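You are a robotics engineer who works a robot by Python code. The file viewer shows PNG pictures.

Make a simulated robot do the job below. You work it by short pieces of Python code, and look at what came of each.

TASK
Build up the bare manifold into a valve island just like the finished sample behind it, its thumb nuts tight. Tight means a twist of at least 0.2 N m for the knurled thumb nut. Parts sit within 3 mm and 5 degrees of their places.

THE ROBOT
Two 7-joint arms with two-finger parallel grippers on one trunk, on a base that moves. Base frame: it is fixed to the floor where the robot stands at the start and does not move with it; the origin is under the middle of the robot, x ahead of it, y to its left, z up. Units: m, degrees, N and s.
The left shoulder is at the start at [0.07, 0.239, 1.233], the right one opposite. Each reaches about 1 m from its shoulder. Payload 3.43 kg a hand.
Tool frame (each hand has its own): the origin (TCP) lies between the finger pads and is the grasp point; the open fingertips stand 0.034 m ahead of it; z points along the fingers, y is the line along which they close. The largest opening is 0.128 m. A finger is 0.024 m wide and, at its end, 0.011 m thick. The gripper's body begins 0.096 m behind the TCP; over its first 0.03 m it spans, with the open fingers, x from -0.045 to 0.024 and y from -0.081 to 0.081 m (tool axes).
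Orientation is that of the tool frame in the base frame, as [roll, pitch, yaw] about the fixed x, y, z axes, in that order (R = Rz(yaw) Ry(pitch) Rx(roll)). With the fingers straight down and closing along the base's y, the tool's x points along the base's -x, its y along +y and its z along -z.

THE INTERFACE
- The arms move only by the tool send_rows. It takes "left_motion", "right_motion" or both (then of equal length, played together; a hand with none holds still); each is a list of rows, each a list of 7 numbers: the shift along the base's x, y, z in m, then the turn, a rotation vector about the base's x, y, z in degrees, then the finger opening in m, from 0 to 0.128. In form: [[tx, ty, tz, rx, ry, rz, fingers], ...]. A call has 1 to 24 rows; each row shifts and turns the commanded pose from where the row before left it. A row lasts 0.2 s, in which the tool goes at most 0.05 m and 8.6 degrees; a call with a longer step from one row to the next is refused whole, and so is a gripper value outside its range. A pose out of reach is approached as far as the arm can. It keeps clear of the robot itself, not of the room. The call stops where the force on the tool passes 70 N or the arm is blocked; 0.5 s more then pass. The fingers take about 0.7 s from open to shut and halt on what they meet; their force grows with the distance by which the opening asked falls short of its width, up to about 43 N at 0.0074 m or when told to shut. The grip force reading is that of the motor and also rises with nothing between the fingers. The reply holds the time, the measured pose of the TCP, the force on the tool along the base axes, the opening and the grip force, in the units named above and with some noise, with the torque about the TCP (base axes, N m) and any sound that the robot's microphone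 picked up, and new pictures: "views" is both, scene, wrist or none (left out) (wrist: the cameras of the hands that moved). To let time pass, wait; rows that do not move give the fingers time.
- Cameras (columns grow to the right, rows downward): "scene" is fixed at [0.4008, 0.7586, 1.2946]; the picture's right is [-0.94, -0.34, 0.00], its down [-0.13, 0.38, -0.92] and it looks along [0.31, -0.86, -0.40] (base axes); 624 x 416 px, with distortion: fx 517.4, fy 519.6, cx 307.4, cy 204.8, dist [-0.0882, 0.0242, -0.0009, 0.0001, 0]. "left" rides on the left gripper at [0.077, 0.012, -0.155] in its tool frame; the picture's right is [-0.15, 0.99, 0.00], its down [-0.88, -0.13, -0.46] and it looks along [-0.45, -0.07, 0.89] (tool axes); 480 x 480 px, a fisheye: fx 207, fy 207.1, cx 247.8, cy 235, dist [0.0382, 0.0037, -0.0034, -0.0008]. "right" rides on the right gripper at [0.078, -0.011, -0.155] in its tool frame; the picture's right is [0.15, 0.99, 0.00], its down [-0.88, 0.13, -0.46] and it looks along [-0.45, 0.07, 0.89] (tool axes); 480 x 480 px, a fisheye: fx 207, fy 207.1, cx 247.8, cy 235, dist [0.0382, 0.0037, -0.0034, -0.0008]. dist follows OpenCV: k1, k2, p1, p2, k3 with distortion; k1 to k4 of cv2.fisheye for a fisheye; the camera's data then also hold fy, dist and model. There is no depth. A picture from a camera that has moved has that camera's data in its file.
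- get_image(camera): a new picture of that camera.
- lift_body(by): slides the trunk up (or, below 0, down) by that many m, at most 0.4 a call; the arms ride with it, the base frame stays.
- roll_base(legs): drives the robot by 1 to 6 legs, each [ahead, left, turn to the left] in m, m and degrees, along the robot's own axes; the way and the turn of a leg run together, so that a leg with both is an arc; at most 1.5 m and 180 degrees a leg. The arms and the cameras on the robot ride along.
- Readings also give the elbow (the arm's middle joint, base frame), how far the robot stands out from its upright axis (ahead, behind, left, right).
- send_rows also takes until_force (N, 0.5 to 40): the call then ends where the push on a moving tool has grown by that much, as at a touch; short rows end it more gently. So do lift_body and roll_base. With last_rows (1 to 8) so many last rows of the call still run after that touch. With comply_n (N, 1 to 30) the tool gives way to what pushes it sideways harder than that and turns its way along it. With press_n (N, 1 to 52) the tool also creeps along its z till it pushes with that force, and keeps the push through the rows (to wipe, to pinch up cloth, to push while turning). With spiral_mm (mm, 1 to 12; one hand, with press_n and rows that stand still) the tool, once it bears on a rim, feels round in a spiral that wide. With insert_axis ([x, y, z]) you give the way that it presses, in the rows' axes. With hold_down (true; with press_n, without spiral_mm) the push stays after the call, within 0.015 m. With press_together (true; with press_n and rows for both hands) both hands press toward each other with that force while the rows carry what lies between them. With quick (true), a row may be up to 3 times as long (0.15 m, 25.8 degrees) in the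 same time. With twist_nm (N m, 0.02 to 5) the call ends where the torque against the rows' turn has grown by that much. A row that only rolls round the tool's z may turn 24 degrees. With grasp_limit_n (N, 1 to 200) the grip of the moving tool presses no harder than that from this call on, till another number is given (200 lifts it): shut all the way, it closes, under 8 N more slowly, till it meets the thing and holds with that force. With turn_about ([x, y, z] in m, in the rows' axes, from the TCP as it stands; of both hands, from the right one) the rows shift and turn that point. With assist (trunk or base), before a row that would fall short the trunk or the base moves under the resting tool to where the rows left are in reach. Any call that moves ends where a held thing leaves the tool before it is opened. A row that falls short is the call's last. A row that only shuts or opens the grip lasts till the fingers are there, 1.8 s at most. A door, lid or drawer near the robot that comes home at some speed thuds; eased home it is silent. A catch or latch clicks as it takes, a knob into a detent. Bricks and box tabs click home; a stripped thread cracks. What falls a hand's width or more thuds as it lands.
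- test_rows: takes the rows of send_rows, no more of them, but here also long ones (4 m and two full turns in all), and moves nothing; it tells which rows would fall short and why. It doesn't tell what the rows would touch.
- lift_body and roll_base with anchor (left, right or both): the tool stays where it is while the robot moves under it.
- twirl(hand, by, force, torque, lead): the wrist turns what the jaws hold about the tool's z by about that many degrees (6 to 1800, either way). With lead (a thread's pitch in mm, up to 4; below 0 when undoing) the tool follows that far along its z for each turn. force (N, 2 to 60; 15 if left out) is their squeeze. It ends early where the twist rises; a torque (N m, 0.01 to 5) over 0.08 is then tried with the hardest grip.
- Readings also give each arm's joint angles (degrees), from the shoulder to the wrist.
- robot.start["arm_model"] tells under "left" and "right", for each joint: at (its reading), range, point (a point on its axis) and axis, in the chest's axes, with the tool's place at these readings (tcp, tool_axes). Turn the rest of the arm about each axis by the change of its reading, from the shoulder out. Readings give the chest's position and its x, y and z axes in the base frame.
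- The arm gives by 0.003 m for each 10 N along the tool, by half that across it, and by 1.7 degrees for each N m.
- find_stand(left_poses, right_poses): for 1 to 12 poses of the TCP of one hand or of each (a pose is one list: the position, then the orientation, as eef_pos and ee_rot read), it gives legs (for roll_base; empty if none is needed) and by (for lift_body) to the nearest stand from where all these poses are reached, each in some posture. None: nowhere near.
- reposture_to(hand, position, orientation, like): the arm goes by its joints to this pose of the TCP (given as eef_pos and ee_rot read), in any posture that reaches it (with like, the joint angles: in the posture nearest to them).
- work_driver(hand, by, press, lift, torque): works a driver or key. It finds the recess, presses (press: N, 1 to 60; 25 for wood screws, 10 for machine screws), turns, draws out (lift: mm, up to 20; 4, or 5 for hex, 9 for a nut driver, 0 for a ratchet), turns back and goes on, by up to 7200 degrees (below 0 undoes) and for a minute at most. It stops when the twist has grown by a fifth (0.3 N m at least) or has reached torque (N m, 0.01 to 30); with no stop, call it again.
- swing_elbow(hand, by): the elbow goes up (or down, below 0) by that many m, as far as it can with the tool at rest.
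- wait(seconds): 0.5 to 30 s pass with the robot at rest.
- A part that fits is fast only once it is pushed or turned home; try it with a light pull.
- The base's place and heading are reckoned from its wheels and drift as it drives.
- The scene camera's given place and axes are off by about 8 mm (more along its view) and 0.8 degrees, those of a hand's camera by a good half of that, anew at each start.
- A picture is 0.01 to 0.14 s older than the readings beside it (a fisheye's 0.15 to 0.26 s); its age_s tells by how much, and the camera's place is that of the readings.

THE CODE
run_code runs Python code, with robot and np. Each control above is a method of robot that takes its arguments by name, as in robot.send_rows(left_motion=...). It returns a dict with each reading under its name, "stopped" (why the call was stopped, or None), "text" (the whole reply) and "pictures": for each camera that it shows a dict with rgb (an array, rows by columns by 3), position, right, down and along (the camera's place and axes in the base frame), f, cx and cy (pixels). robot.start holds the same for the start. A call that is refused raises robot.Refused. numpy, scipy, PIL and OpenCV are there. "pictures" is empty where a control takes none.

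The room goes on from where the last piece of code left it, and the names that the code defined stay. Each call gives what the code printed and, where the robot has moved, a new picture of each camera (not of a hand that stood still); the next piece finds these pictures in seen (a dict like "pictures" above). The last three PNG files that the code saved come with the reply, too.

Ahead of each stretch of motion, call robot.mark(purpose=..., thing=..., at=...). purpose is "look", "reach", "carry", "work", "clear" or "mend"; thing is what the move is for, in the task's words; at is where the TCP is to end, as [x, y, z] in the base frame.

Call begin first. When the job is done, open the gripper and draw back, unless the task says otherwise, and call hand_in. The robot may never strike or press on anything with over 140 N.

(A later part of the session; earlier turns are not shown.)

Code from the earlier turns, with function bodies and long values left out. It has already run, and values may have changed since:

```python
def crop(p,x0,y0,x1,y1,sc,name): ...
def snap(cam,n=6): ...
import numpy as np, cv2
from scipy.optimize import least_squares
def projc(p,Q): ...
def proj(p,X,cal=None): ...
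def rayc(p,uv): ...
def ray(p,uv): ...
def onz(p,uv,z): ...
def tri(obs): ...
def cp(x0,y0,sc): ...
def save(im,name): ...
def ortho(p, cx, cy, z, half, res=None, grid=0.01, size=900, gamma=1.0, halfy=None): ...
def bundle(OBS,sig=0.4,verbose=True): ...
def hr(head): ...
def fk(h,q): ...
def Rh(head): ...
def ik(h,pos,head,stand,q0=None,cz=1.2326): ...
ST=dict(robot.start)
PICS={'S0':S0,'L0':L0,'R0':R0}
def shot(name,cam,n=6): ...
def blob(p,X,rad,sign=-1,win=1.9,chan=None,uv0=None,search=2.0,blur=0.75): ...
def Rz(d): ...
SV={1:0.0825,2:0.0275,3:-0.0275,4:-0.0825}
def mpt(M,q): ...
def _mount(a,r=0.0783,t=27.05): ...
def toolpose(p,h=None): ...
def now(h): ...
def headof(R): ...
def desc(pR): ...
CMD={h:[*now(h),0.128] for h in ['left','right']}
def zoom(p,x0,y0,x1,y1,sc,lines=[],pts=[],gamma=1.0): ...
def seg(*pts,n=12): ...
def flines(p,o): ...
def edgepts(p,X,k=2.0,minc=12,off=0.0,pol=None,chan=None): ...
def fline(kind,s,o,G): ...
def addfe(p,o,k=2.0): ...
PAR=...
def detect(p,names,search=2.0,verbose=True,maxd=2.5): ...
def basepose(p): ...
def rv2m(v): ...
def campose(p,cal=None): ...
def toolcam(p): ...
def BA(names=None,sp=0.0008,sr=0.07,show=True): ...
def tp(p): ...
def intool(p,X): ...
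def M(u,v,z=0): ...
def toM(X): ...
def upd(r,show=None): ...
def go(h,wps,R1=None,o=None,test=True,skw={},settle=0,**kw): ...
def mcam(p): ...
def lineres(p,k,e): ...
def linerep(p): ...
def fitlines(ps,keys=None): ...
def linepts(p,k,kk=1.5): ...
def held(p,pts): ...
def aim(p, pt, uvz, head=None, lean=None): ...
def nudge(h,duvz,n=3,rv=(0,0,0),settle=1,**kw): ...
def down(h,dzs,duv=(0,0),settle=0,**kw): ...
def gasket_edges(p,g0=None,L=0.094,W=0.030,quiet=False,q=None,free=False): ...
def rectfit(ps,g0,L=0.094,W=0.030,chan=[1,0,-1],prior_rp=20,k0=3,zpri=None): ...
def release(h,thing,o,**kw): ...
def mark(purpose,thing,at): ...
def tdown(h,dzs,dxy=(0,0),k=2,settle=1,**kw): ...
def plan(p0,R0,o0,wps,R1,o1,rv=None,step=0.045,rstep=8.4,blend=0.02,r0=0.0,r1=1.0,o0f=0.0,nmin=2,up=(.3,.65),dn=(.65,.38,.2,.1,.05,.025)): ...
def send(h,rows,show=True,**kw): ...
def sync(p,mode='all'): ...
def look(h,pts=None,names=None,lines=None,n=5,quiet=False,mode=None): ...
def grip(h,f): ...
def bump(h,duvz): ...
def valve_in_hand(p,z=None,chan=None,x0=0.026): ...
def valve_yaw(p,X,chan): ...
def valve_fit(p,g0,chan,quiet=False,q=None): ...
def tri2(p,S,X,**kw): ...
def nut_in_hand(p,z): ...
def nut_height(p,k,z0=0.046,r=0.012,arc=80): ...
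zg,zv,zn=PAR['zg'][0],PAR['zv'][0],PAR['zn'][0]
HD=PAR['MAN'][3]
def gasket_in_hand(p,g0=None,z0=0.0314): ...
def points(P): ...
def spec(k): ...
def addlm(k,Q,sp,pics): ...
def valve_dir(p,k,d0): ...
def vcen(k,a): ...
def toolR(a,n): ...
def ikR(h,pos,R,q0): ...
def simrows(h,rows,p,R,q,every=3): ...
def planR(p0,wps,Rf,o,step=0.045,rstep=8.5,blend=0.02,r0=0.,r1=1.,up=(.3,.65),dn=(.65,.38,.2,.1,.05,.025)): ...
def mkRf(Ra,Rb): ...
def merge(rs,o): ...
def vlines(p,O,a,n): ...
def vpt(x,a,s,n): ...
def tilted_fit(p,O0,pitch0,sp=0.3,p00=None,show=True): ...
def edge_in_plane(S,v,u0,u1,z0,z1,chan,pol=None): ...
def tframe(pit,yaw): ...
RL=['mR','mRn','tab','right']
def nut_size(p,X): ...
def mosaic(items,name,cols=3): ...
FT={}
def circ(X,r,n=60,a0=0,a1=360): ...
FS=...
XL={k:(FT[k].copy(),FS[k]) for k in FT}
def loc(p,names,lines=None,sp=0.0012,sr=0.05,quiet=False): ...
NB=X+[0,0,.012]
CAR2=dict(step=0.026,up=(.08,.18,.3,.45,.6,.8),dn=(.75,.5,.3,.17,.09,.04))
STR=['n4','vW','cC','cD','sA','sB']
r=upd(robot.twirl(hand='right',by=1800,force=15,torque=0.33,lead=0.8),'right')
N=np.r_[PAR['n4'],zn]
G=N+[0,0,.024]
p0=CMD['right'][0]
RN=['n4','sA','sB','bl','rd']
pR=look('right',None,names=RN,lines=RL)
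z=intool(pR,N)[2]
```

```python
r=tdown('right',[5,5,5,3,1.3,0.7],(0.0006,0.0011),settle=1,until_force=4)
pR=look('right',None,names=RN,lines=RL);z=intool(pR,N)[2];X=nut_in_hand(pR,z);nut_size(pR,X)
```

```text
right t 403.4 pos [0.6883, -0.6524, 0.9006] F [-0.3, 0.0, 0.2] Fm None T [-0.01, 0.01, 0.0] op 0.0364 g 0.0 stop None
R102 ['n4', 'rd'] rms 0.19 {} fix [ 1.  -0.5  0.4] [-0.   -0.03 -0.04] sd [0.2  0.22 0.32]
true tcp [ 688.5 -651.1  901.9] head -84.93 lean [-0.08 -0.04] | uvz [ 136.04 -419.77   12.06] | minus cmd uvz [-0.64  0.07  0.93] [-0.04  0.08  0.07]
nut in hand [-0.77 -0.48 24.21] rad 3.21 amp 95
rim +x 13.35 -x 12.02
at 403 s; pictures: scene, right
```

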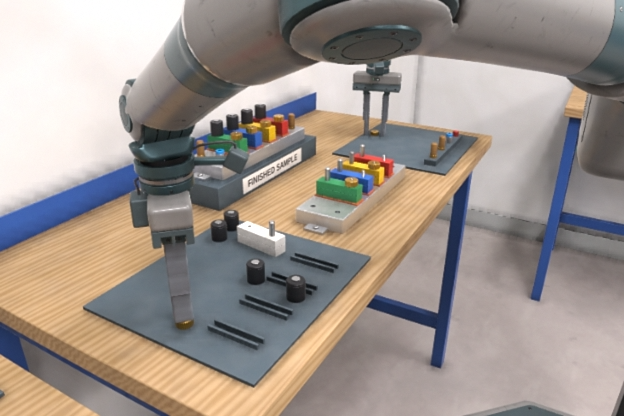

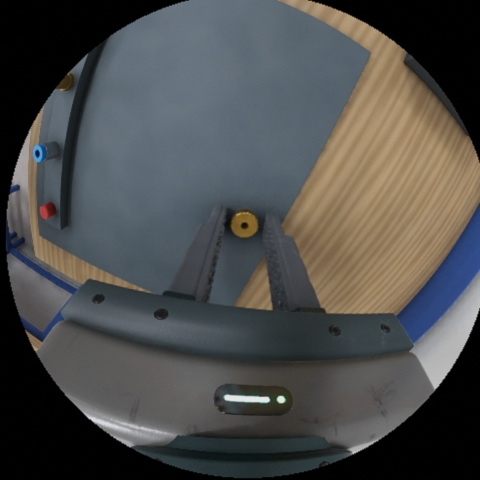

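```python
r=grip('right',18)
pR=look('right',None,names=['sB','bl','rd'],lines=RL);X=nut_in_hand(pR,z);nut_size(pR,X)
NB=X+[0,0,.012]
sync(PICS['R102'],'all')
T,R=aim(pR,NB,[-0.026,SV[4],0.053])
p0=CMD['right'][0]
assert 0.021<ST['right_opening']<0.025
mark('carry','thumb nut',M(-0.026,SV[4],0.073))
r=go('right',[np.r_[p0[:2],0.922],M(.04,-.26,.04),M(-.02,-.135,.097),np.r_[T[:2],0.987],T],R,settle=2,blend=0.02,r0=0.05,r1=0.8,**CAR2)
STR=['vW','cC','cD','sA','sB']
pR=look('right',[NB],names=STR);X2=nut_in_hand(pR,z)
```

```text
right t 404.7 pos [0.6886, -0.6527, 0.9008] F [0.6, -0.9, 0.5] Fm [0.04, 0.1, 0.09] T [-0.05, 0.02, 0.04] op 0.0234 g 16.1 stop None
R103 ['rd'] rms 0.00 {} fix [ 0.4 -0.8 -0. ] [-0.   -0.    0.01] sd [0.92 0.53 0.71]
true tcp [ 688.5 -652.4  900.8] head -85.03 lean [-0.35 -0.13] | uvz [ 136.29 -421.07   10.96] | minus cmd uvz [-0.39 -1.23 -0.16] [-0.13  0.35 -0.03]
nut in hand [-0.11 -0.29 24.21] rad 3.26 amp 80
rim +x 13.59 -x 11.92
true tcp [ 688.5 -651.1  901.9] head -84.93 lean [-0.08 -0.04] | uvz [ 136.04 -419.77   12.06] | minus cmd uvz [-0.64  0.07  0.93] [-0.04  0.08  0.07]
right t 409.8 pos [0.5895, -0.2899, 0.9784] F [-0.1, -0.1, -1.0] Fm None T [-0.01, -0.03, -0.01] op 0.0234 g 16.5 stop None
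right t 410.8 pos [0.5893, -0.2898, 0.9783] F [0.4, -0.1, 0.1] Fm [-0.04, 0.03, -0.12] T [-0.04, 0.02, 0.02] op 0.0234 g 16.3 stop None
R104 ['sA', 'sB'] rms 0.32 {'far': -0.07, 'near': 0.04, 'left': -0.05, 'right': -0.08, 'mL': -0.0, 'mR': 0.2, 'mLn': -0.06, 'mRn': 0.05, 'tab': -0.03} fix [-0.  -0.2 -0.1] [-0.02  0.02 -0.08] sd [0.23 0.29 0.18]
held [[-26.01, -84.02, 52.15]]
true tcp [ 590.  -291.1  978.2] head -10.66 lean [ 0.05 -0.14] | uvz [-26.17 -83.65  88.36] | minus cmd uvz [-0.06 -1.44 -0.85] [-0.14 -0.05 -0.2 ]
nut in hand [-0.09 -0.07 24.21] rad 3.29 amp 83
at 411 s; pictures: scene, right
```

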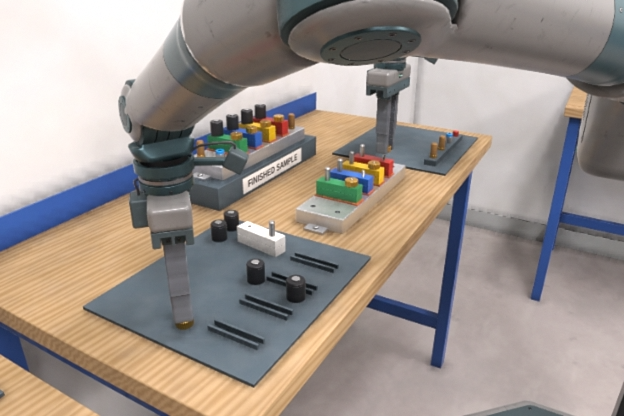

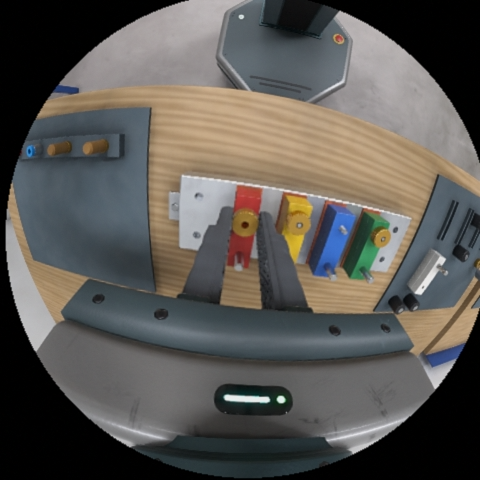

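```python
NB=np.array([-0.0001,-0.00015,0.0362])
down('right',[2,1.8,1,0.5],duv=(0,0.0008),until_force=4,settle=1)
pR=look('right',[NB],names=STR)
```

```text
right t 412.0 pos [0.5901, -0.2903, 0.9735] F [-0.4, -1.3, -0.8] Fm None T [0.03, -0.06, 0.01] op 0.0234 g 16.0 stop None
R105 ['sA', 'sB'] rms 0.46 {'far': -0.05, 'near': 0.03, 'left': -0.07, 'right': 0.06, 'mL': -0.02, 'mR': 0.13, 'mLn': -0.01, 'mRn': 0.02, 'tab': -0.03} fix [-0.2  0.4  0.5] [-0.03  0.03  0.01] sd [0.22 0.29 0.18]
held [[-25.99, -83.6, 48.45]]
true tcp [ 590.  -290.8  974.5] head -10.67 lean [ 0.05 -0.14] | uvz [-26.13 -83.37  84.64] | minus cmd uvz [-0.02 -1.96  0.73] [-0.14 -0.05 -0.22]
at 412 s; pictures: scene, right
```

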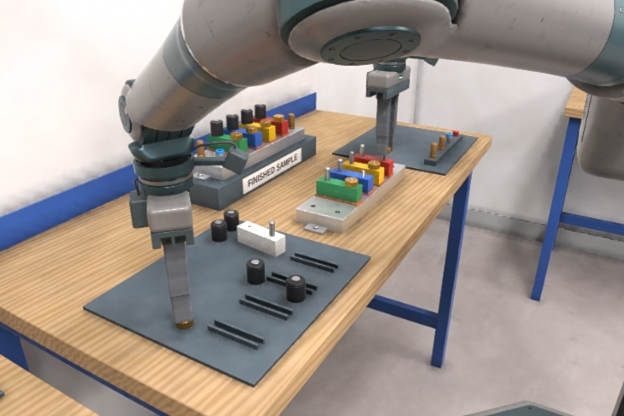

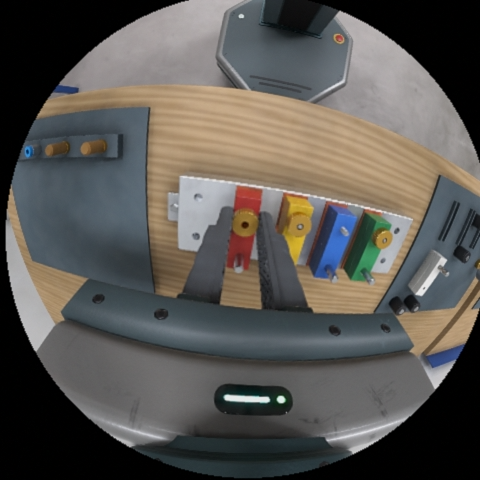

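```python
r=down('right',[0.7,0.8,1,1,1,1,1,1,1,1,1,.8,.7,.6,.5,.5,.5,.5,.5],duv=(0,0.0008),until_force=4)
pR=look('right',[NB],names=STR);X2=nut_in_hand(pR,z)
```

```text
right t 415.7 pos [0.5912, -0.2895, 0.9619] F [-0.6, -0.2, -0.2] Fm None T [-0.05, -0.05, 0.0] op 0.0233 g 15.5 stop stopped in row 16 (right hand): the force on the tool changed by as much as was asked; the commanded pose now lies on the row's line, as far along as the tool got
R106 ['sA'] rms 0.31 {'far': -0.02, 'near': 0.12, 'left': 0.02, 'right': -0.1, 'mL': 0.04, 'mR': 0.15, 'mLn': -0.01, 'mRn': -0.03, 'tab': -0.03} fix [0.2 0.9 0.1] [ 0.03 -0.01  0.01] sd [0.22 0.27 0.18]
held [[-25.44, -82.71, 35.82]]
true tcp [ 590.8 -290.   961.9] head -10.66 lean [-0.02 -0.19] | uvz [-25.55 -82.44  72.02] | minus cmd uvz [ 0.56 -1.83  1.71] [-0.19  0.02 -0.2 ]
nut in hand [-0.46 -0.   24.21] rad 3.29 amp 78
at 416 s; pictures: scene, right
```

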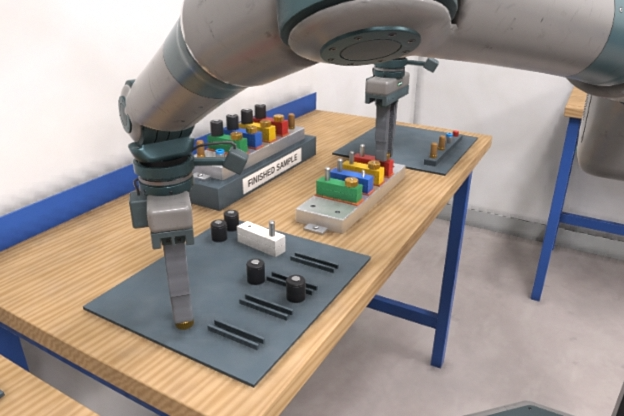

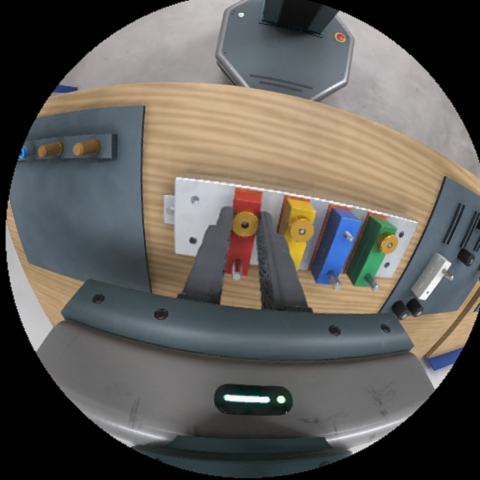

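```python
mark('work','thumb nut',M(-0.026,SV[4],0.069))
r=upd(robot.twirl(hand='right',by=1800,force=15,torque=0.33,lead=0.8),'right')
print(r['text'][-120:])
pR=look('right',[NB],names=STR,mode='all');CMD['right'][2]=ST['right_opening']
for k in(4,3,1): nut_height(pR,k,.045,arc=60)
```

```text
right t 484.9 pos [0.5908, -0.2892, 0.9584] F [0.0, -0.1, -0.4] Fm [-0.51, -0.12, -0.11] T [0.01, 0.03, -0.01] op 0.0373 g 0.0 stop the twist at the wrist rose to the torque asked for
  extra {'fingers rolled': 1457.0, 'strokes': 11}
], [0.004, 0.0007, 1.0]]
fingers rolled: 1457.0
strokes: 11
stopped: the twist at the wrist rose to the torque asked for
R107 [] rms 0.00 {'far': -0.0, 'near': -0.15, 'right': -0.36, 'mR': 0.04, 'tab': 0.08} fix [ 1.6 -0.3 -0.9] [-0.   -0.01 -0.1 ] sd [0.23 0.42 0.32]
held [[-25.68, -82.25, 31.33]]
true tcp [ 591.5 -289.4  957.4] head -154.50 lean [-1.08 -0.73] | uvz [-24.93 -81.73  67.52] | minus cmd uvz [ 1.19 -1.12 -2.79] [  -1.65   -0.48 -144.04]
nut 4 rim z 42.97 48
nut 3 rim z 41.43 50
nut 1 rim z 42.83 48
at 485 s; pictures: scene, right
```

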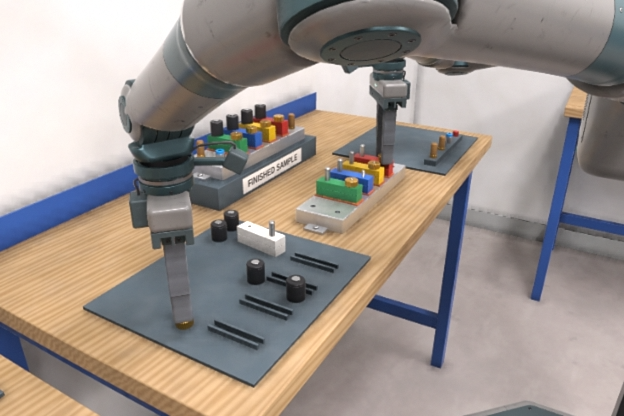

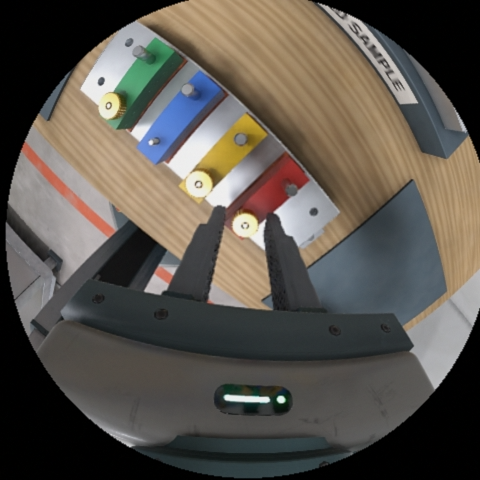

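```python
for n in PICS:
    if n[0] in 'LR' and (n in('L0','R0','L1','R1','Lx') or (n[1:].isdigit() and (int(n[1:])<9 or 41<=int(n[1:])<=44))): print(n,desc(tp(PICS[n])))
crop(PICS['S0'],170,80,330,200,6,'a.png')
save(np.vstack([np.hstack([PICS[n]['rgb'] for n in ['L1','L2','L3']]),np.hstack([PICS[n]['rgb'] for n in ['L4','R1','R43']])]),'b.png')
```

```text
L0 tcp [ 598.5   67.7 1107.7] head 0.32 lean [-0.03  0.02]
R0 tcp [ 437.5 -286.  1231.8] head 0.16 lean [0.01 0.14]
L1 tcp [ 708.4 -161.9 1107.9] head -10.60 lean [-0.05  0.04]
R1 tcp [ 484.5 -478.5 1231.1] head -10.69 lean [-0.03  0.19]
L2 tcp [771.5 131.5 974.6] head 25.90 lean [ 0.11 -0.05]
L3 tcp [771.9 132.9 909.2] head 26.39 lean [-0.05 -0.04]
L4 tcp [770.8 131.6 900.7] head 26.41 lean [ 0.06 -0.01]
L5 tcp [770.9 131.8 900.7] head 26.38 lean [-0.21 -0.  ]
L6 tcp [ 644.5 -133.   978.3] head -10.32 lean [0.17 0.12]
L7 tcp [ 643.6 -130.1  969.5] head -10.31 lean [-0.33  0.09]
L8 tcp [ 643.6 -130.1  969.5] head -10.28 lean [-0.39  0.03]
L41 tcp [ 620.7 -128.   960.7] head 35.14 lean [-0.1   0.63]
L42 tcp [ 620.4 -127.9  959.5] head 62.83 lean [-0.28  0.15]
R43 tcp [ 650.  -553.4  975. ] head -10.76 lean [-0.03 -0.16]
R44 tcp [ 649.3 -553.2  904.6] head -10.73 lean [ 0.01 -0.18]
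Lx tcp [740.1 289.3 922.4] head 35.14 lean [ 0.06 -0.28]
at 485 s; pictures: a.png, b.png
```

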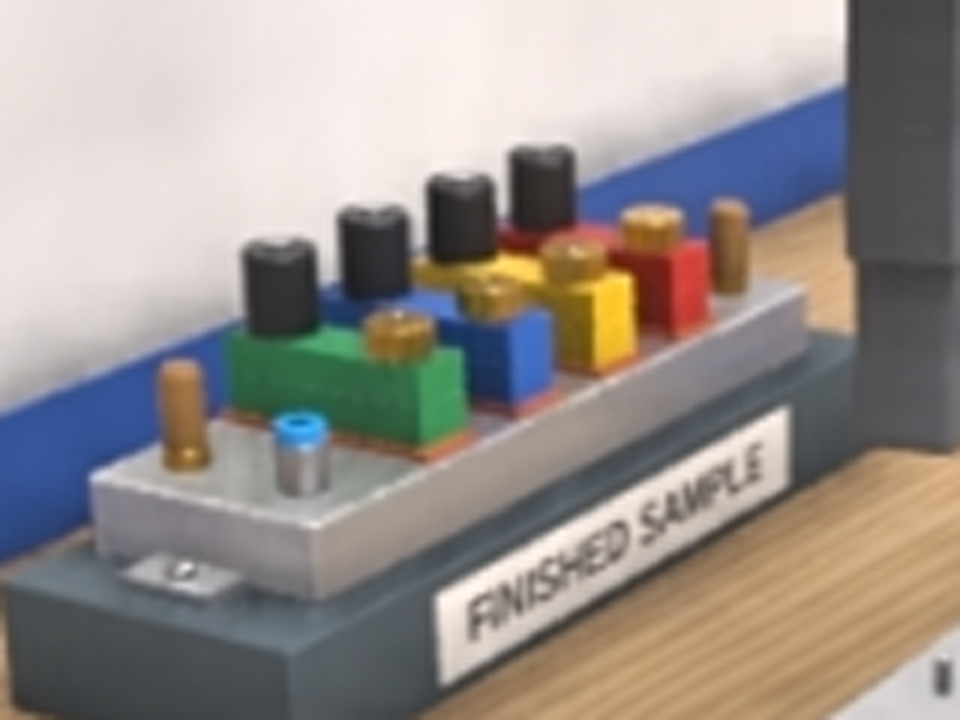

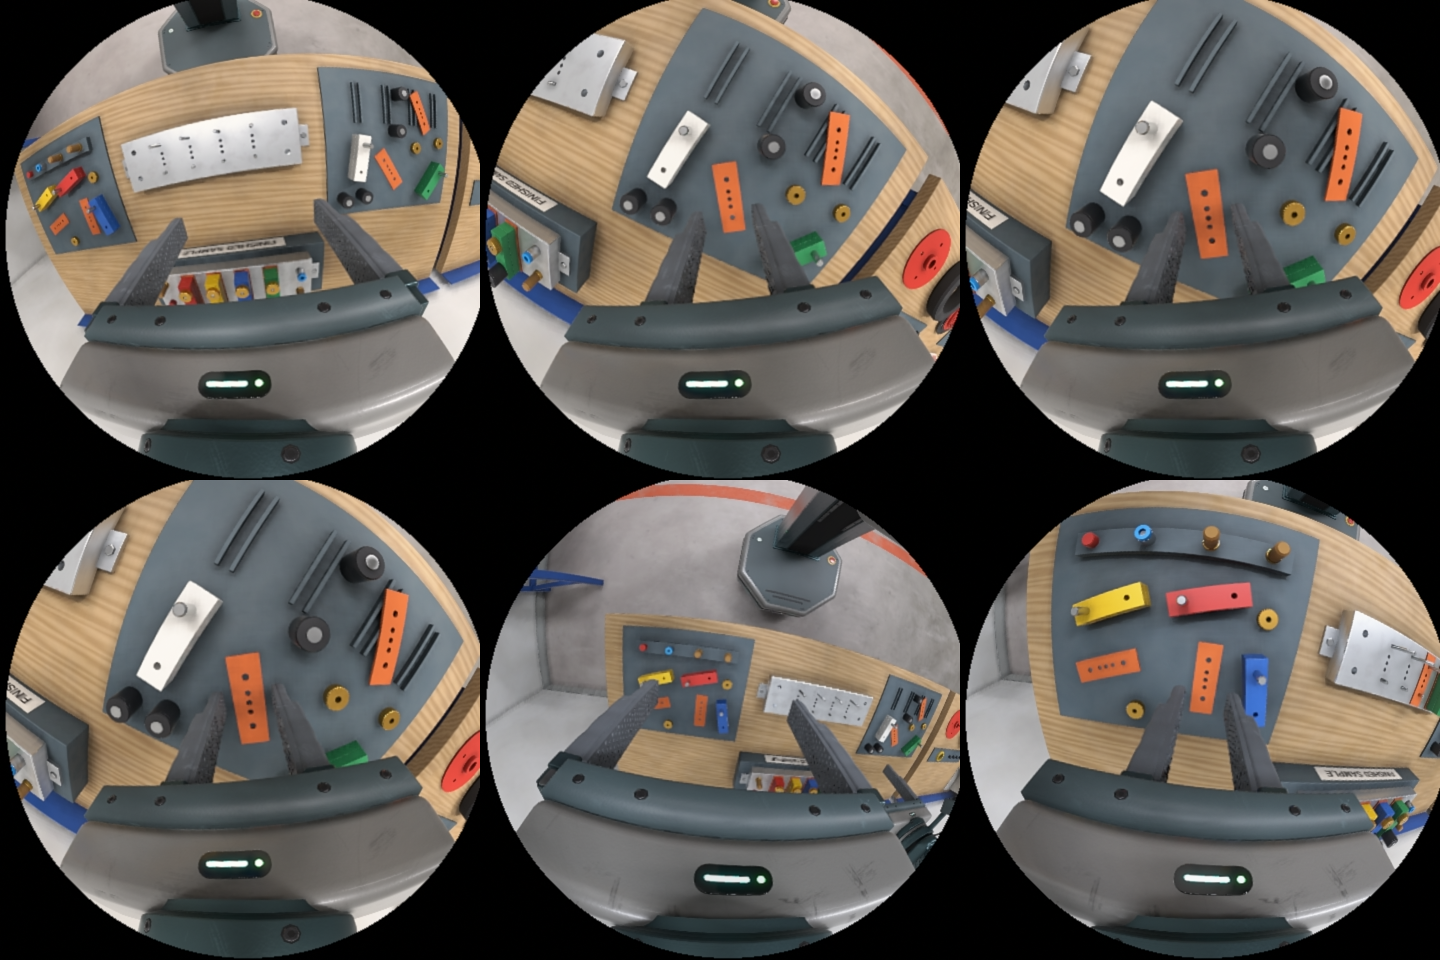

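```python
S0=PICS['S0']
px=lambda x,y:np.array([170+(x+.5)/6-.5,80+(y+.5)/6-.5])
pts=[([.05,.165,0],px(90,473)),([-.05,.165,0],px(316,525)),([-.05,-.165,0],px(808,286)),([-.05,.165,-.03],px(320,600)),([-.05,-.165,-.03],px(808,348))]
s=least_squares(lambda x:np.concatenate([proj(S0,M(*(np.array(Q)+x)))-uv for Q,uv in pts]),[.2,0,.05]);SO=s.x;print(SO,s.fun)
Xp=M(*(SO+[.026,-.14,.01]))
items=[]
for n,p in PICS.items():
    if p.get('cam')=='scene' or n[0]=='S': continue
    uv=proj(p,Xp)
    if np.hypot(uv[0]-247.8,uv[1]-235)<245 and 0<uv[0]<480 and 0<uv[1]<345: items.append((p,Xp,40,4));print(n,np.round(uv),end='; ')
for nm,Q,uv in [('sil',[.026,.14],px(182,366)),('blue',[-.026,.14],px(300,422)),('sil2',[-.026,-.14],px(731,203))]:
    zz=least_squares(lambda z:proj(S0,M(*(SO+np.r_[Q,z])))-uv,[.03]);print(nm,zz.x,zz.fun)
if items: mosaic(items[:20],'a.png',5)
```

```text
[ 0.2736 -0.0055  0.0488] [ 0.0106 -0.3364 -0.0934 -0.7221 -0.0343 -0.373   0.1584  0.7099 -0.0593  0.8078]
L0 [100. 321.]; R0 [185. 317.]; L1 [171. 305.]; R1 [272. 314.]; L38 [ 41. 287.]; L39 [ 37. 288.]; L40 [ 34. 292.]; L41 [ 33. 293.]; R61 [357. 320.]; R62 [357. 320.]; R63 [212. 275.]; R64 [209. 288.]; R65 [209. 287.]; R66 [352.  97.]; R67 [352.  96.]; R68 [351.  80.]; R69 [352.  78.]; R70 [358.  66.]; R71 [361.  61.]; sil [0.0351] [-0.0552  0.0044]
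blue [0.0234] [ 0.222  -0.0146]
sil2 [0.0368] [-0.6518  0.0052]
at 485 s; pictures: a.png
```

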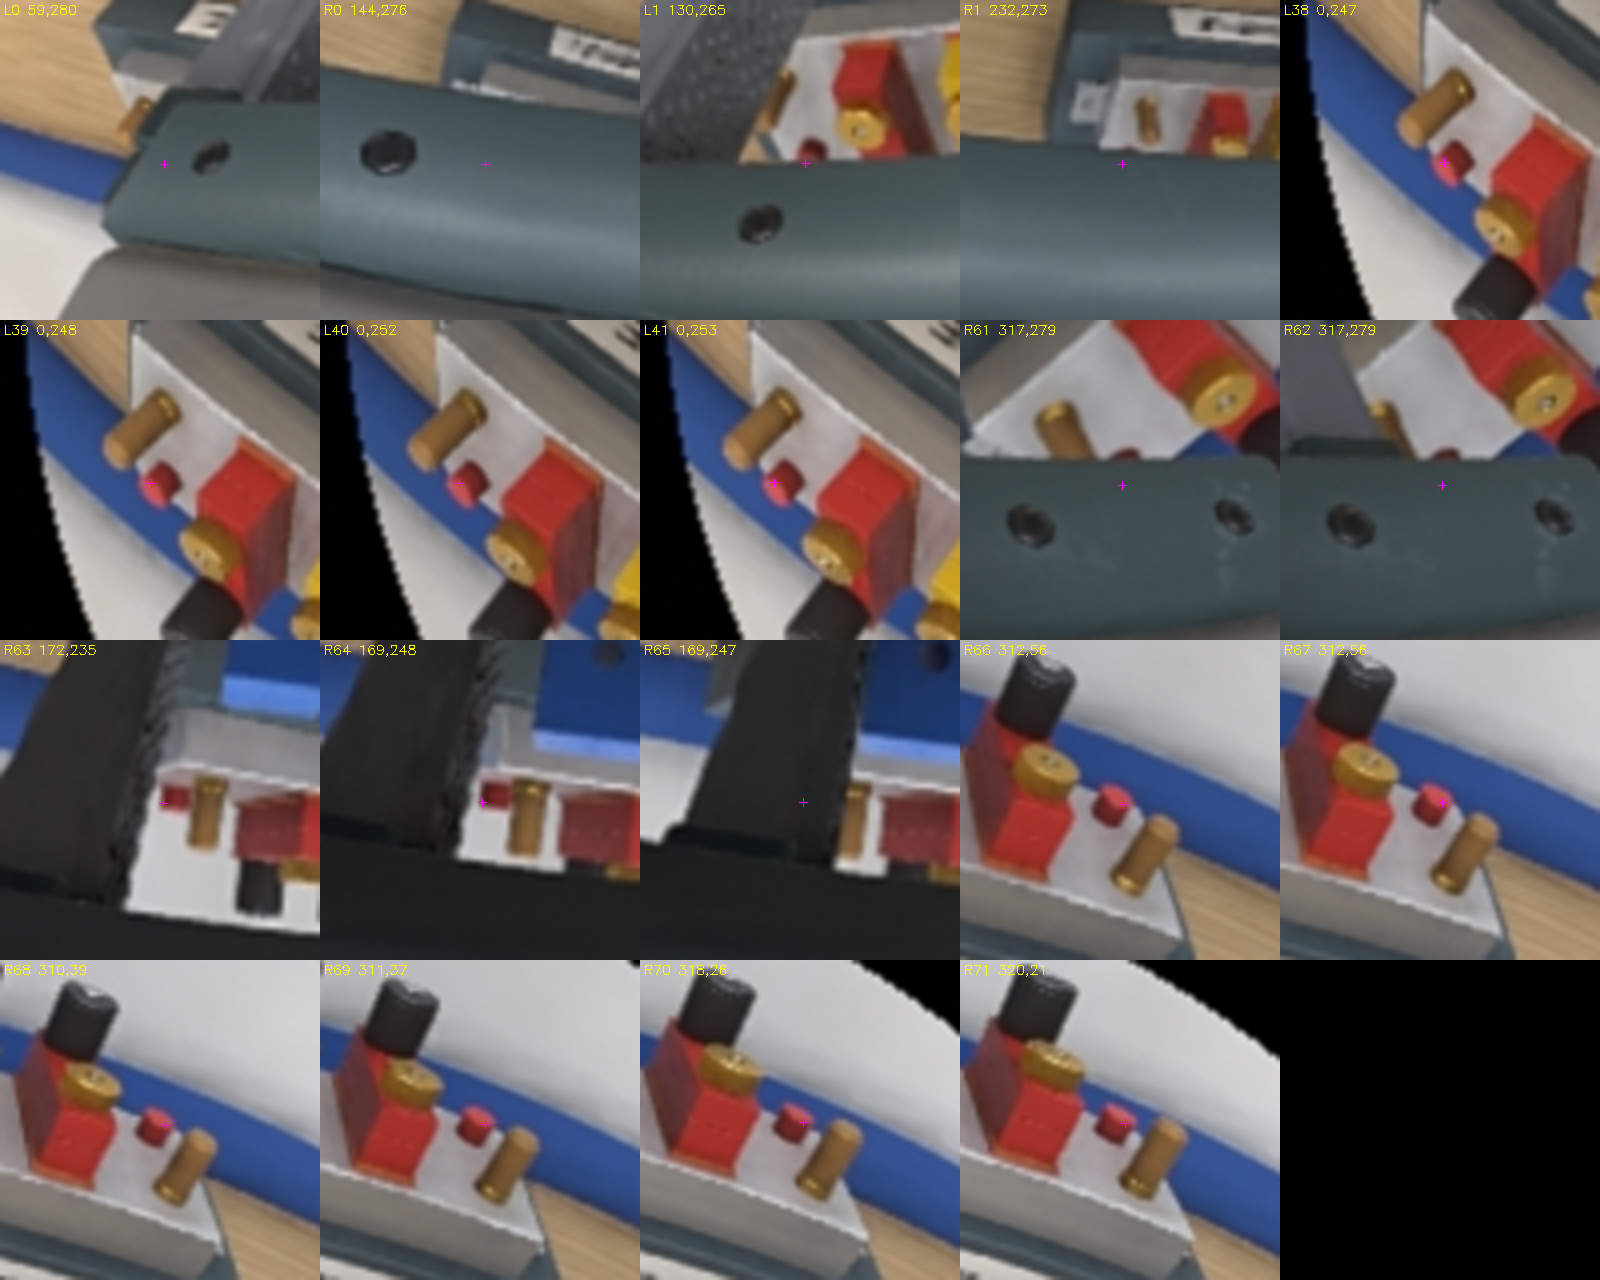

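```python
F=FT['bl'];G=F+[0,0,.013]
p0=CMD['right'][0]
mark('reach','blue push-in fitting',G)
go('right',[np.r_[p0[:2],0.995],M(-0.02,-0.14,0.105),np.r_[G[:2],0.972],np.r_[G[:2],0.946]],HD,0.032,settle=1,r0=0.08,r1=0.92)
RN=['sA','sB','bl','rd']
pR=look('right',None,names=RN,lines=RL)
def fit_in_hand(p,k,z,x0=(0,0),search=3):
    q=toolcam(p);b=blob(q,[x0[0],x0[1],z],search=search,**FS[k]);X=onz(q,b['uv'],z);print(k,'in hand',np.round(X*1000,2),'rad %.2f amp %.0f err %.1f'%(b['rad']*1000,b['amp'],b['err']));return X
z=intool(pR,F)[2];print(np.round(intool(pR,F)*1000,2)); X=fit_in_hand(pR,'bl',z)
```

```text
right t 490.9 pos [0.4766, -0.6116, 0.949] F [-1.1, 0.3, -0.8] Fm None T [-0.01, -0.02, 0.01] op 0.0335 g 0.0 stop None
right t 491.4 pos [0.4769, -0.6118, 0.9485] F [-0.3, -0.2, 0.5] Fm None T [0.01, 0.01, -0.01] op 0.0335 g 0.1 stop None
R108 ['sA', 'sB', 'bl', 'rd'] rms 0.20 {'mRn': -0.2, 'tab': 0.2, 'right': 0.04} fix [1.1 0.3 0.9] [ 0.   -0.    0.02] sd [0.22 0.23 0.3 ]
true tcp [ 476.7 -611.9  947.8] head -10.17 lean [-0.19  0.22] | uvz [ -79.31 -419.69   57.89] | minus cmd uvz [ 0.3  -0.36  1.76] [0.22 0.19 0.29]
[ 0.13  0.23 44.22]
bl in hand [ 0.16  0.19 44.22] rad 3.48 amp 101 err 15.6
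at 491 s; pictures: scene, right
```

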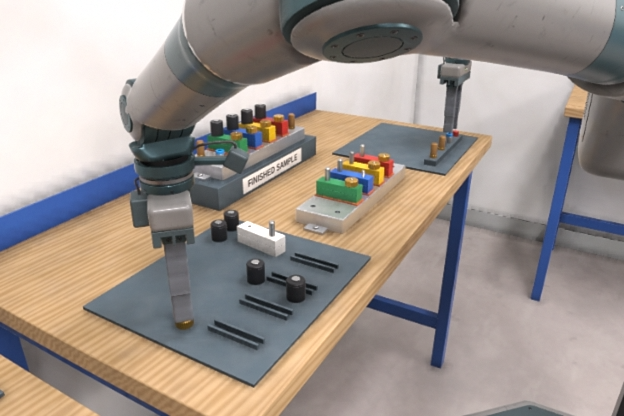

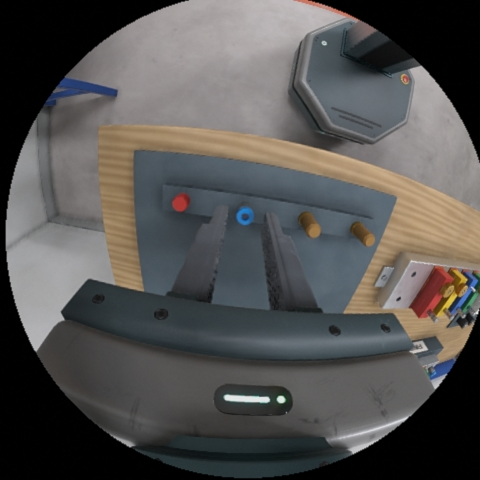

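```python
r=tdown('right',[5,5,5,5,5,3,1.3,0.7],(0.0001,0.0001),settle=1,until_force=4)
pR=look('right',None,names=RN,lines=RL);z=intool(pR,F)[2];X=fit_in_hand(pR,'bl',z)
assert not r['stopped'] and np.abs(X[:2]).max()<.0013
r=grip('right',20)
pR=look('right',None,names=RN,lines=RL);z=intool(pR,F)[2];X=fit_in_hand(pR,'bl',z)
crop(pR,195,180,295,260,9,'a.png')
```

```text
right t 493.4 pos [0.4753, -0.6119, 0.9175] F [0.3, -0.8, 0.9] Fm None T [0.0, -0.02, 0.0] op 0.0335 g 0.0 stop None
R109 ['sB', 'bl', 'rd'] rms 0.19 {'mRn': -0.21, 'tab': 0.3} fix [1.4 0.1 0.4] [ 0.   -0.01  0.05] sd [0.22 0.21 0.34]
true tcp [ 476.7 -612.1  917.4] head -10.18 lean [-0.16  0.23] | uvz [ -79.34 -419.83   27.53] | minus cmd uvz [ 0.37 -0.61  1.4 ] [0.23 0.16 0.27]
bl in hand [ 0.28  0.38 13.86] rad 3.54 amp 93 err 12.8
right t 495.0 pos [0.4749, -0.6117, 0.9173] F [-0.5, 0.4, 2.3] Fm [0.12, 0.19, 0.57] T [0.0, 0.0, -0.01] op 0.0168 g 21.2 stop None
R110 ['sB', 'bl', 'rd'] rms 0.22 {'mRn': -0.27, 'tab': 0.28} fix [ 1.7  0.3 -0.2] [ 0.01 -0.01  0.02] sd [0.22 0.22 0.36]
true tcp [ 476.3 -611.7  917. ] head -10.14 lean [-0.3  -0.04] | uvz [ -79.76 -419.52   27.15] | minus cmd uvz [-0.04 -0.3   1.02] [-0.04  0.3   0.31]
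bl in hand [ 0.08  0.03 13.47] rad 3.36 amp 60 err 10.6
at 495 s; pictures: scene, right, a.png
```

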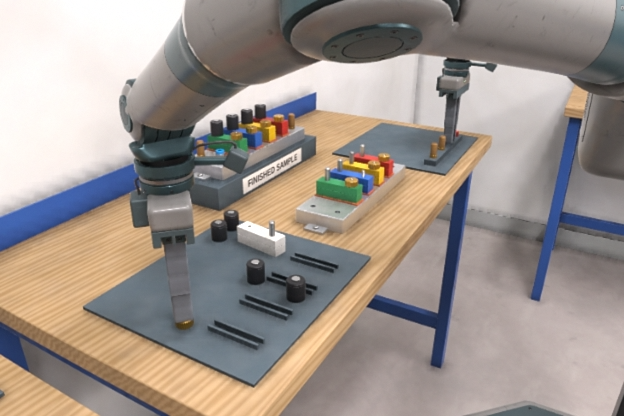

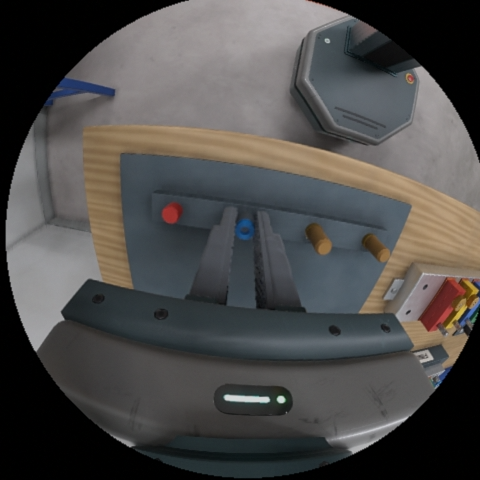

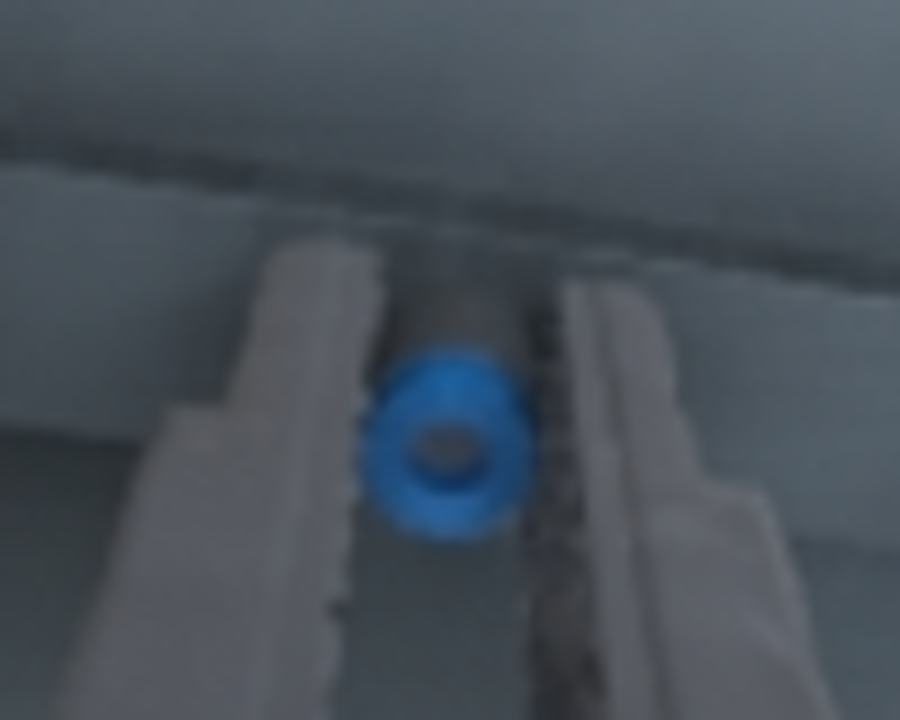

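```python
mark('carry','blue push-in fitting',M(-0.026,0.14,0.0375))
r=down('right',[-1.5,-3,-4,-5,-5,-5,-3],until_force=8,settle=1)
pR=look('right',None,names=['sA','sB','rd'],lines=RL);X2=fit_in_hand(pR,'bl',z)
S=shot('S20','scene')
crop(pR,195,170,295,250,9,'a.png');crop(S,415,105,475,165,14,'b.png')
```

```text
right t 496.9 pos [0.4759, -0.6123, 0.9418] F [0.1, 0.0, -1.0] Fm None T [-0.04, 0.0, 0.03] op 0.0168 g 21.0 stop None
R111 ['sA', 'sB', 'rd'] rms 0.31 {'mRn': -0.17, 'tab': 0.23, 'right': 0.09} fix [ 1.7  0.8 -0.9] [ 0.01 -0.    0.05] sd [0.23 0.26 0.31]
true tcp [ 476.4 -612.1  941.5] head -10.19 lean [-0.31 -0.15] | uvz [ -79.59 -419.94   51.59] | minus cmd uvz [ 0.12 -0.72 -1.04] [-0.15  0.31  0.26]
bl in hand [ 0.09  0.05 13.47] rad 3.34 amp 57 err 10.0
at 497 s; pictures: scene, right, a.png, b.png
```

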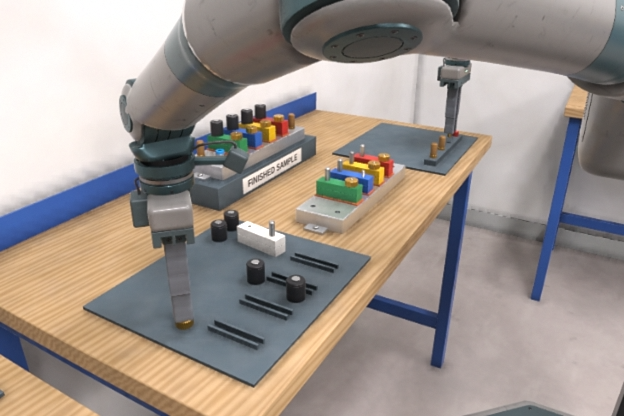

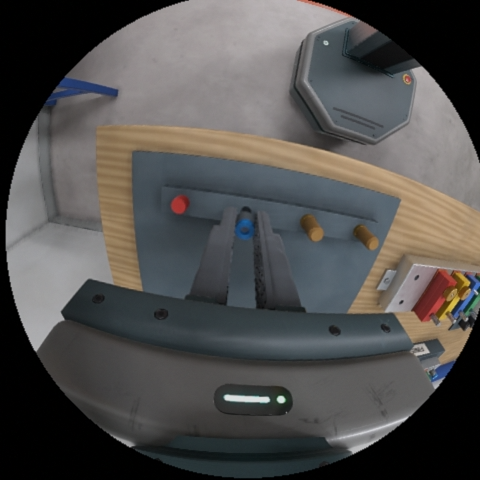

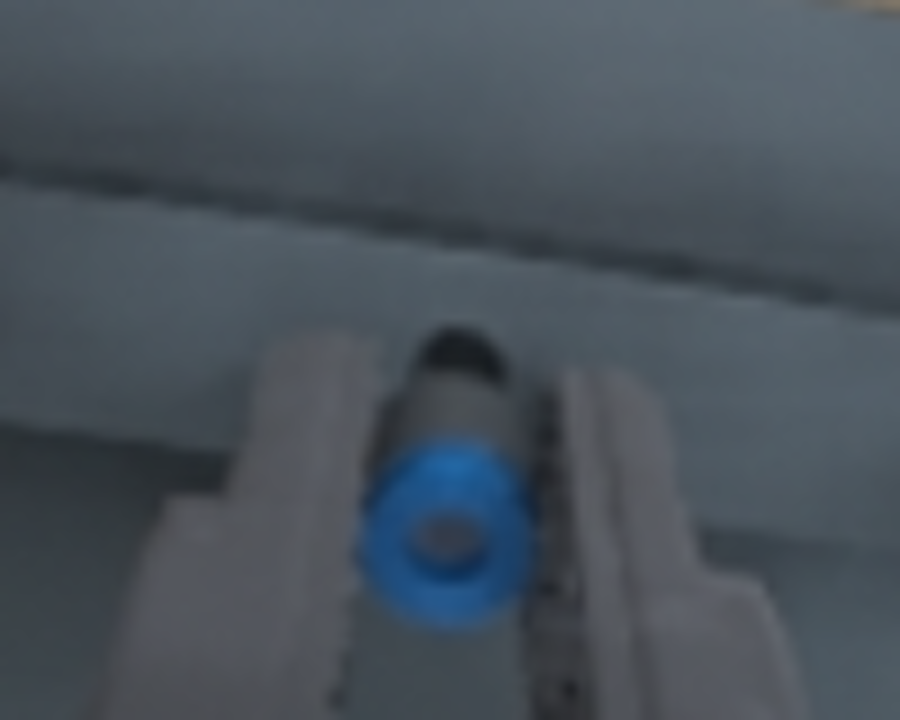

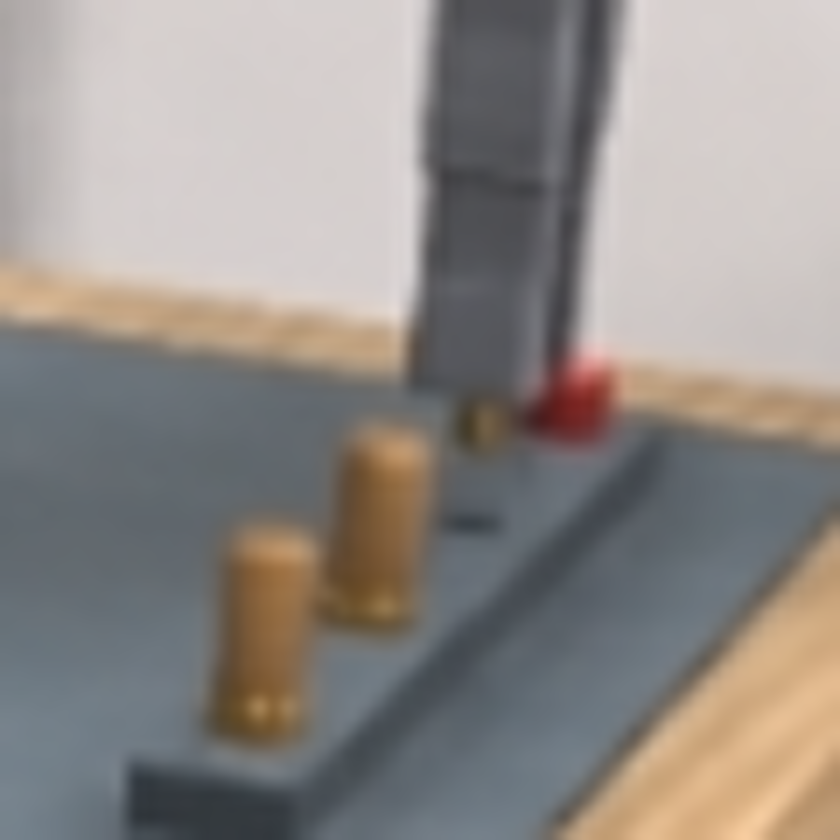

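```python
XL.pop('bl',None)
TIP=X+[0,0,.034]
sync(pR,'all')
T,R=aim(pR,TIP,[-0.026,0.14,0.008])
CAR3=dict(step=0.036,up=(.15,.35,.6,.85),dn=(.75,.5,.3,.15,.07,.03))
r=go('right',[M(-.04,-.40,.06),M(.085,-.14,.063),M(.085,.11,.063),M(.04,.145,.063),np.r_[T[:2],T[2]+.006],T],R,settle=1,blend=0.03,**CAR3)
STL=['vW','c','n2']
pR=look('right',[TIP],names=STL);X2=fit_in_hand(pR,'bl',z)
S=shot('S21','scene');crop(S,290,160,380,240,10,'a.png')
```

```text
true tcp [ 476.4 -612.1  941.5] head -10.19 lean [-0.31 -0.15] | uvz [ -79.59 -419.94   51.59] | minus cmd uvz [ 0.12 -0.72 -1.04] [-0.15  0.31  0.26]
right t 503.0 pos [0.633, -0.0718, 0.9466] F [-0.3, -1.1, -1.0] Fm None T [-0.01, 0.0, 0.01] op 0.0168 g 20.7 stop None
right t 503.7 pos [0.6293, -0.0722, 0.9459] F [0.3, -0.2, 0.1] Fm None T [0.02, -0.01, 0.01] op 0.0168 g 20.6 stop None
R112 ['vW'] rms 0.02 {'far': -0.2, 'near': 0.22, 'right': 0.03, 'mL': 0.15, 'mR': -0.13, 'mLn': -0.03, 'tab': -0.08} fix [ 0.5 -0.1 -0. ] [-0.06 -0.   -0.11] sd [0.21 0.23 0.15]
held [[-25.43, 139.54, 9.62]]
true tcp [630.8 -71.9 947. ] head -10.30 lean [0.51 0.1 ] | uvz [-25.76 139.35  57.09] | minus cmd uvz [ 0.17 -0.62  1.61] [ 0.1  -0.51  0.16]
bl in hand [-0.59 -0.1  13.47] rad 3.36 amp 58 err 12.1
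at 504 s; pictures: scene, right, a.png
```

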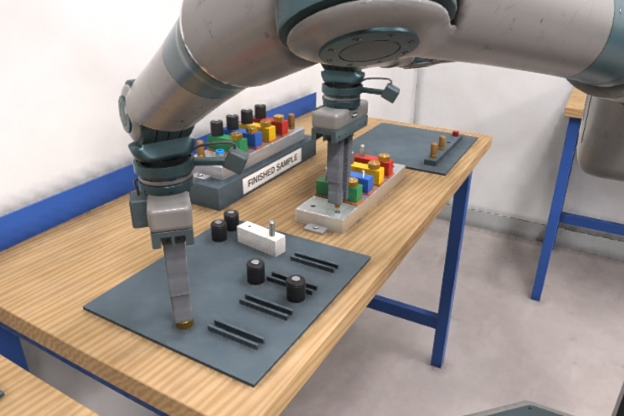

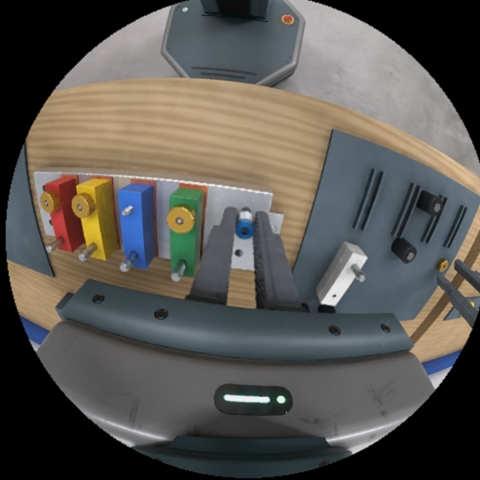

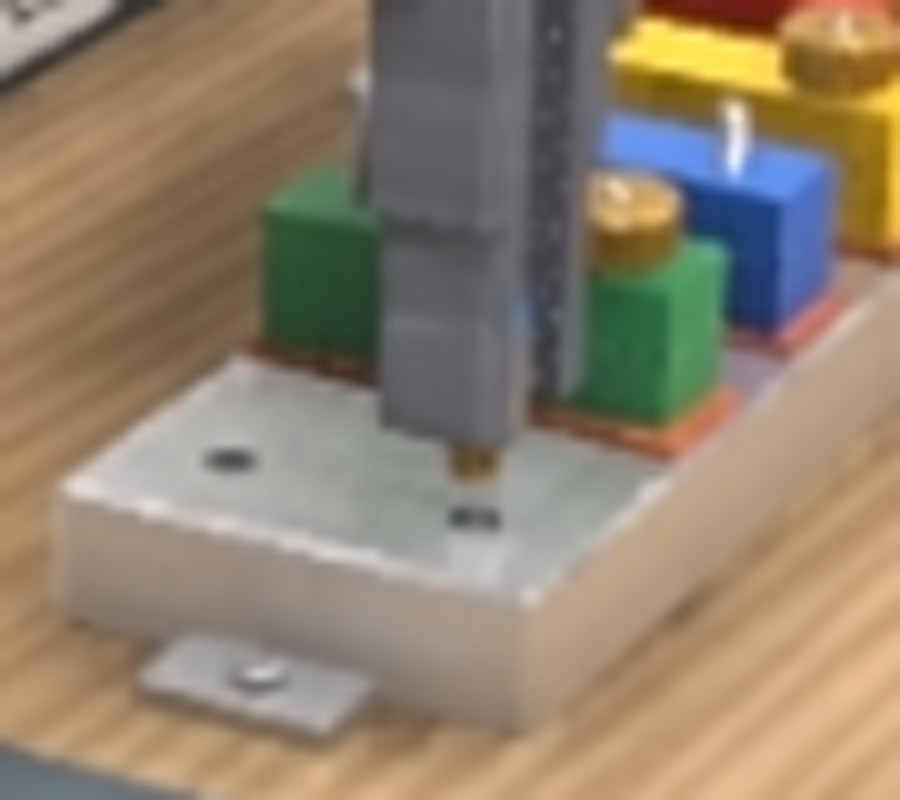

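```python
down('right',[2,2,1.5,0.7],duv=(-0.0002,0.0002),until_force=4,settle=1)
pR=look('right',[TIP],names=STL)
q=mcam(pR);b=blob(q,[.026,.14,0],rad=.005,search=2);print('far port',np.round(onz(q,b['uv'],0)*1000,2),b['amp'],b['err'],b['rad'])
S=shot('S22','scene');crop(S,318,188,358,228,20,'a.png');crop(pR,205,190,285,270,10,'b.png')
```

```text
right t 504.8 pos [0.6293, -0.0703, 0.9394] F [-0.4, 0.2, 0.0] Fm None T [-0.01, 0.01, 0.04] op 0.0168 g 21.1 stop None
R113 ['vW'] rms 0.03 {'far': 0.01, 'near': 0.27, 'right': 0.04, 'mL': 0.08, 'mR': -0.17, 'mLn': -0.06, 'tab': -0.1} fix [-0.2  0.9  0.5] [-0.02 -0.03 -0.12] sd [0.21 0.22 0.15]
held [[-27.31, 140.46, 4.22]]
true tcp [629.2 -70.6 941.6] head -10.28 lean [0.46 0.05] | uvz [-27.6  140.32  51.7 ] | minus cmd uvz [-1.47  0.15  2.42] [ 0.05 -0.46  0.17]
far port [ 25.65 139.69   0.  ] 93.07076013744565 24.747182025131654 0.0046990531475653635
at 505 s; pictures: scene, right, a.png, b.png
```

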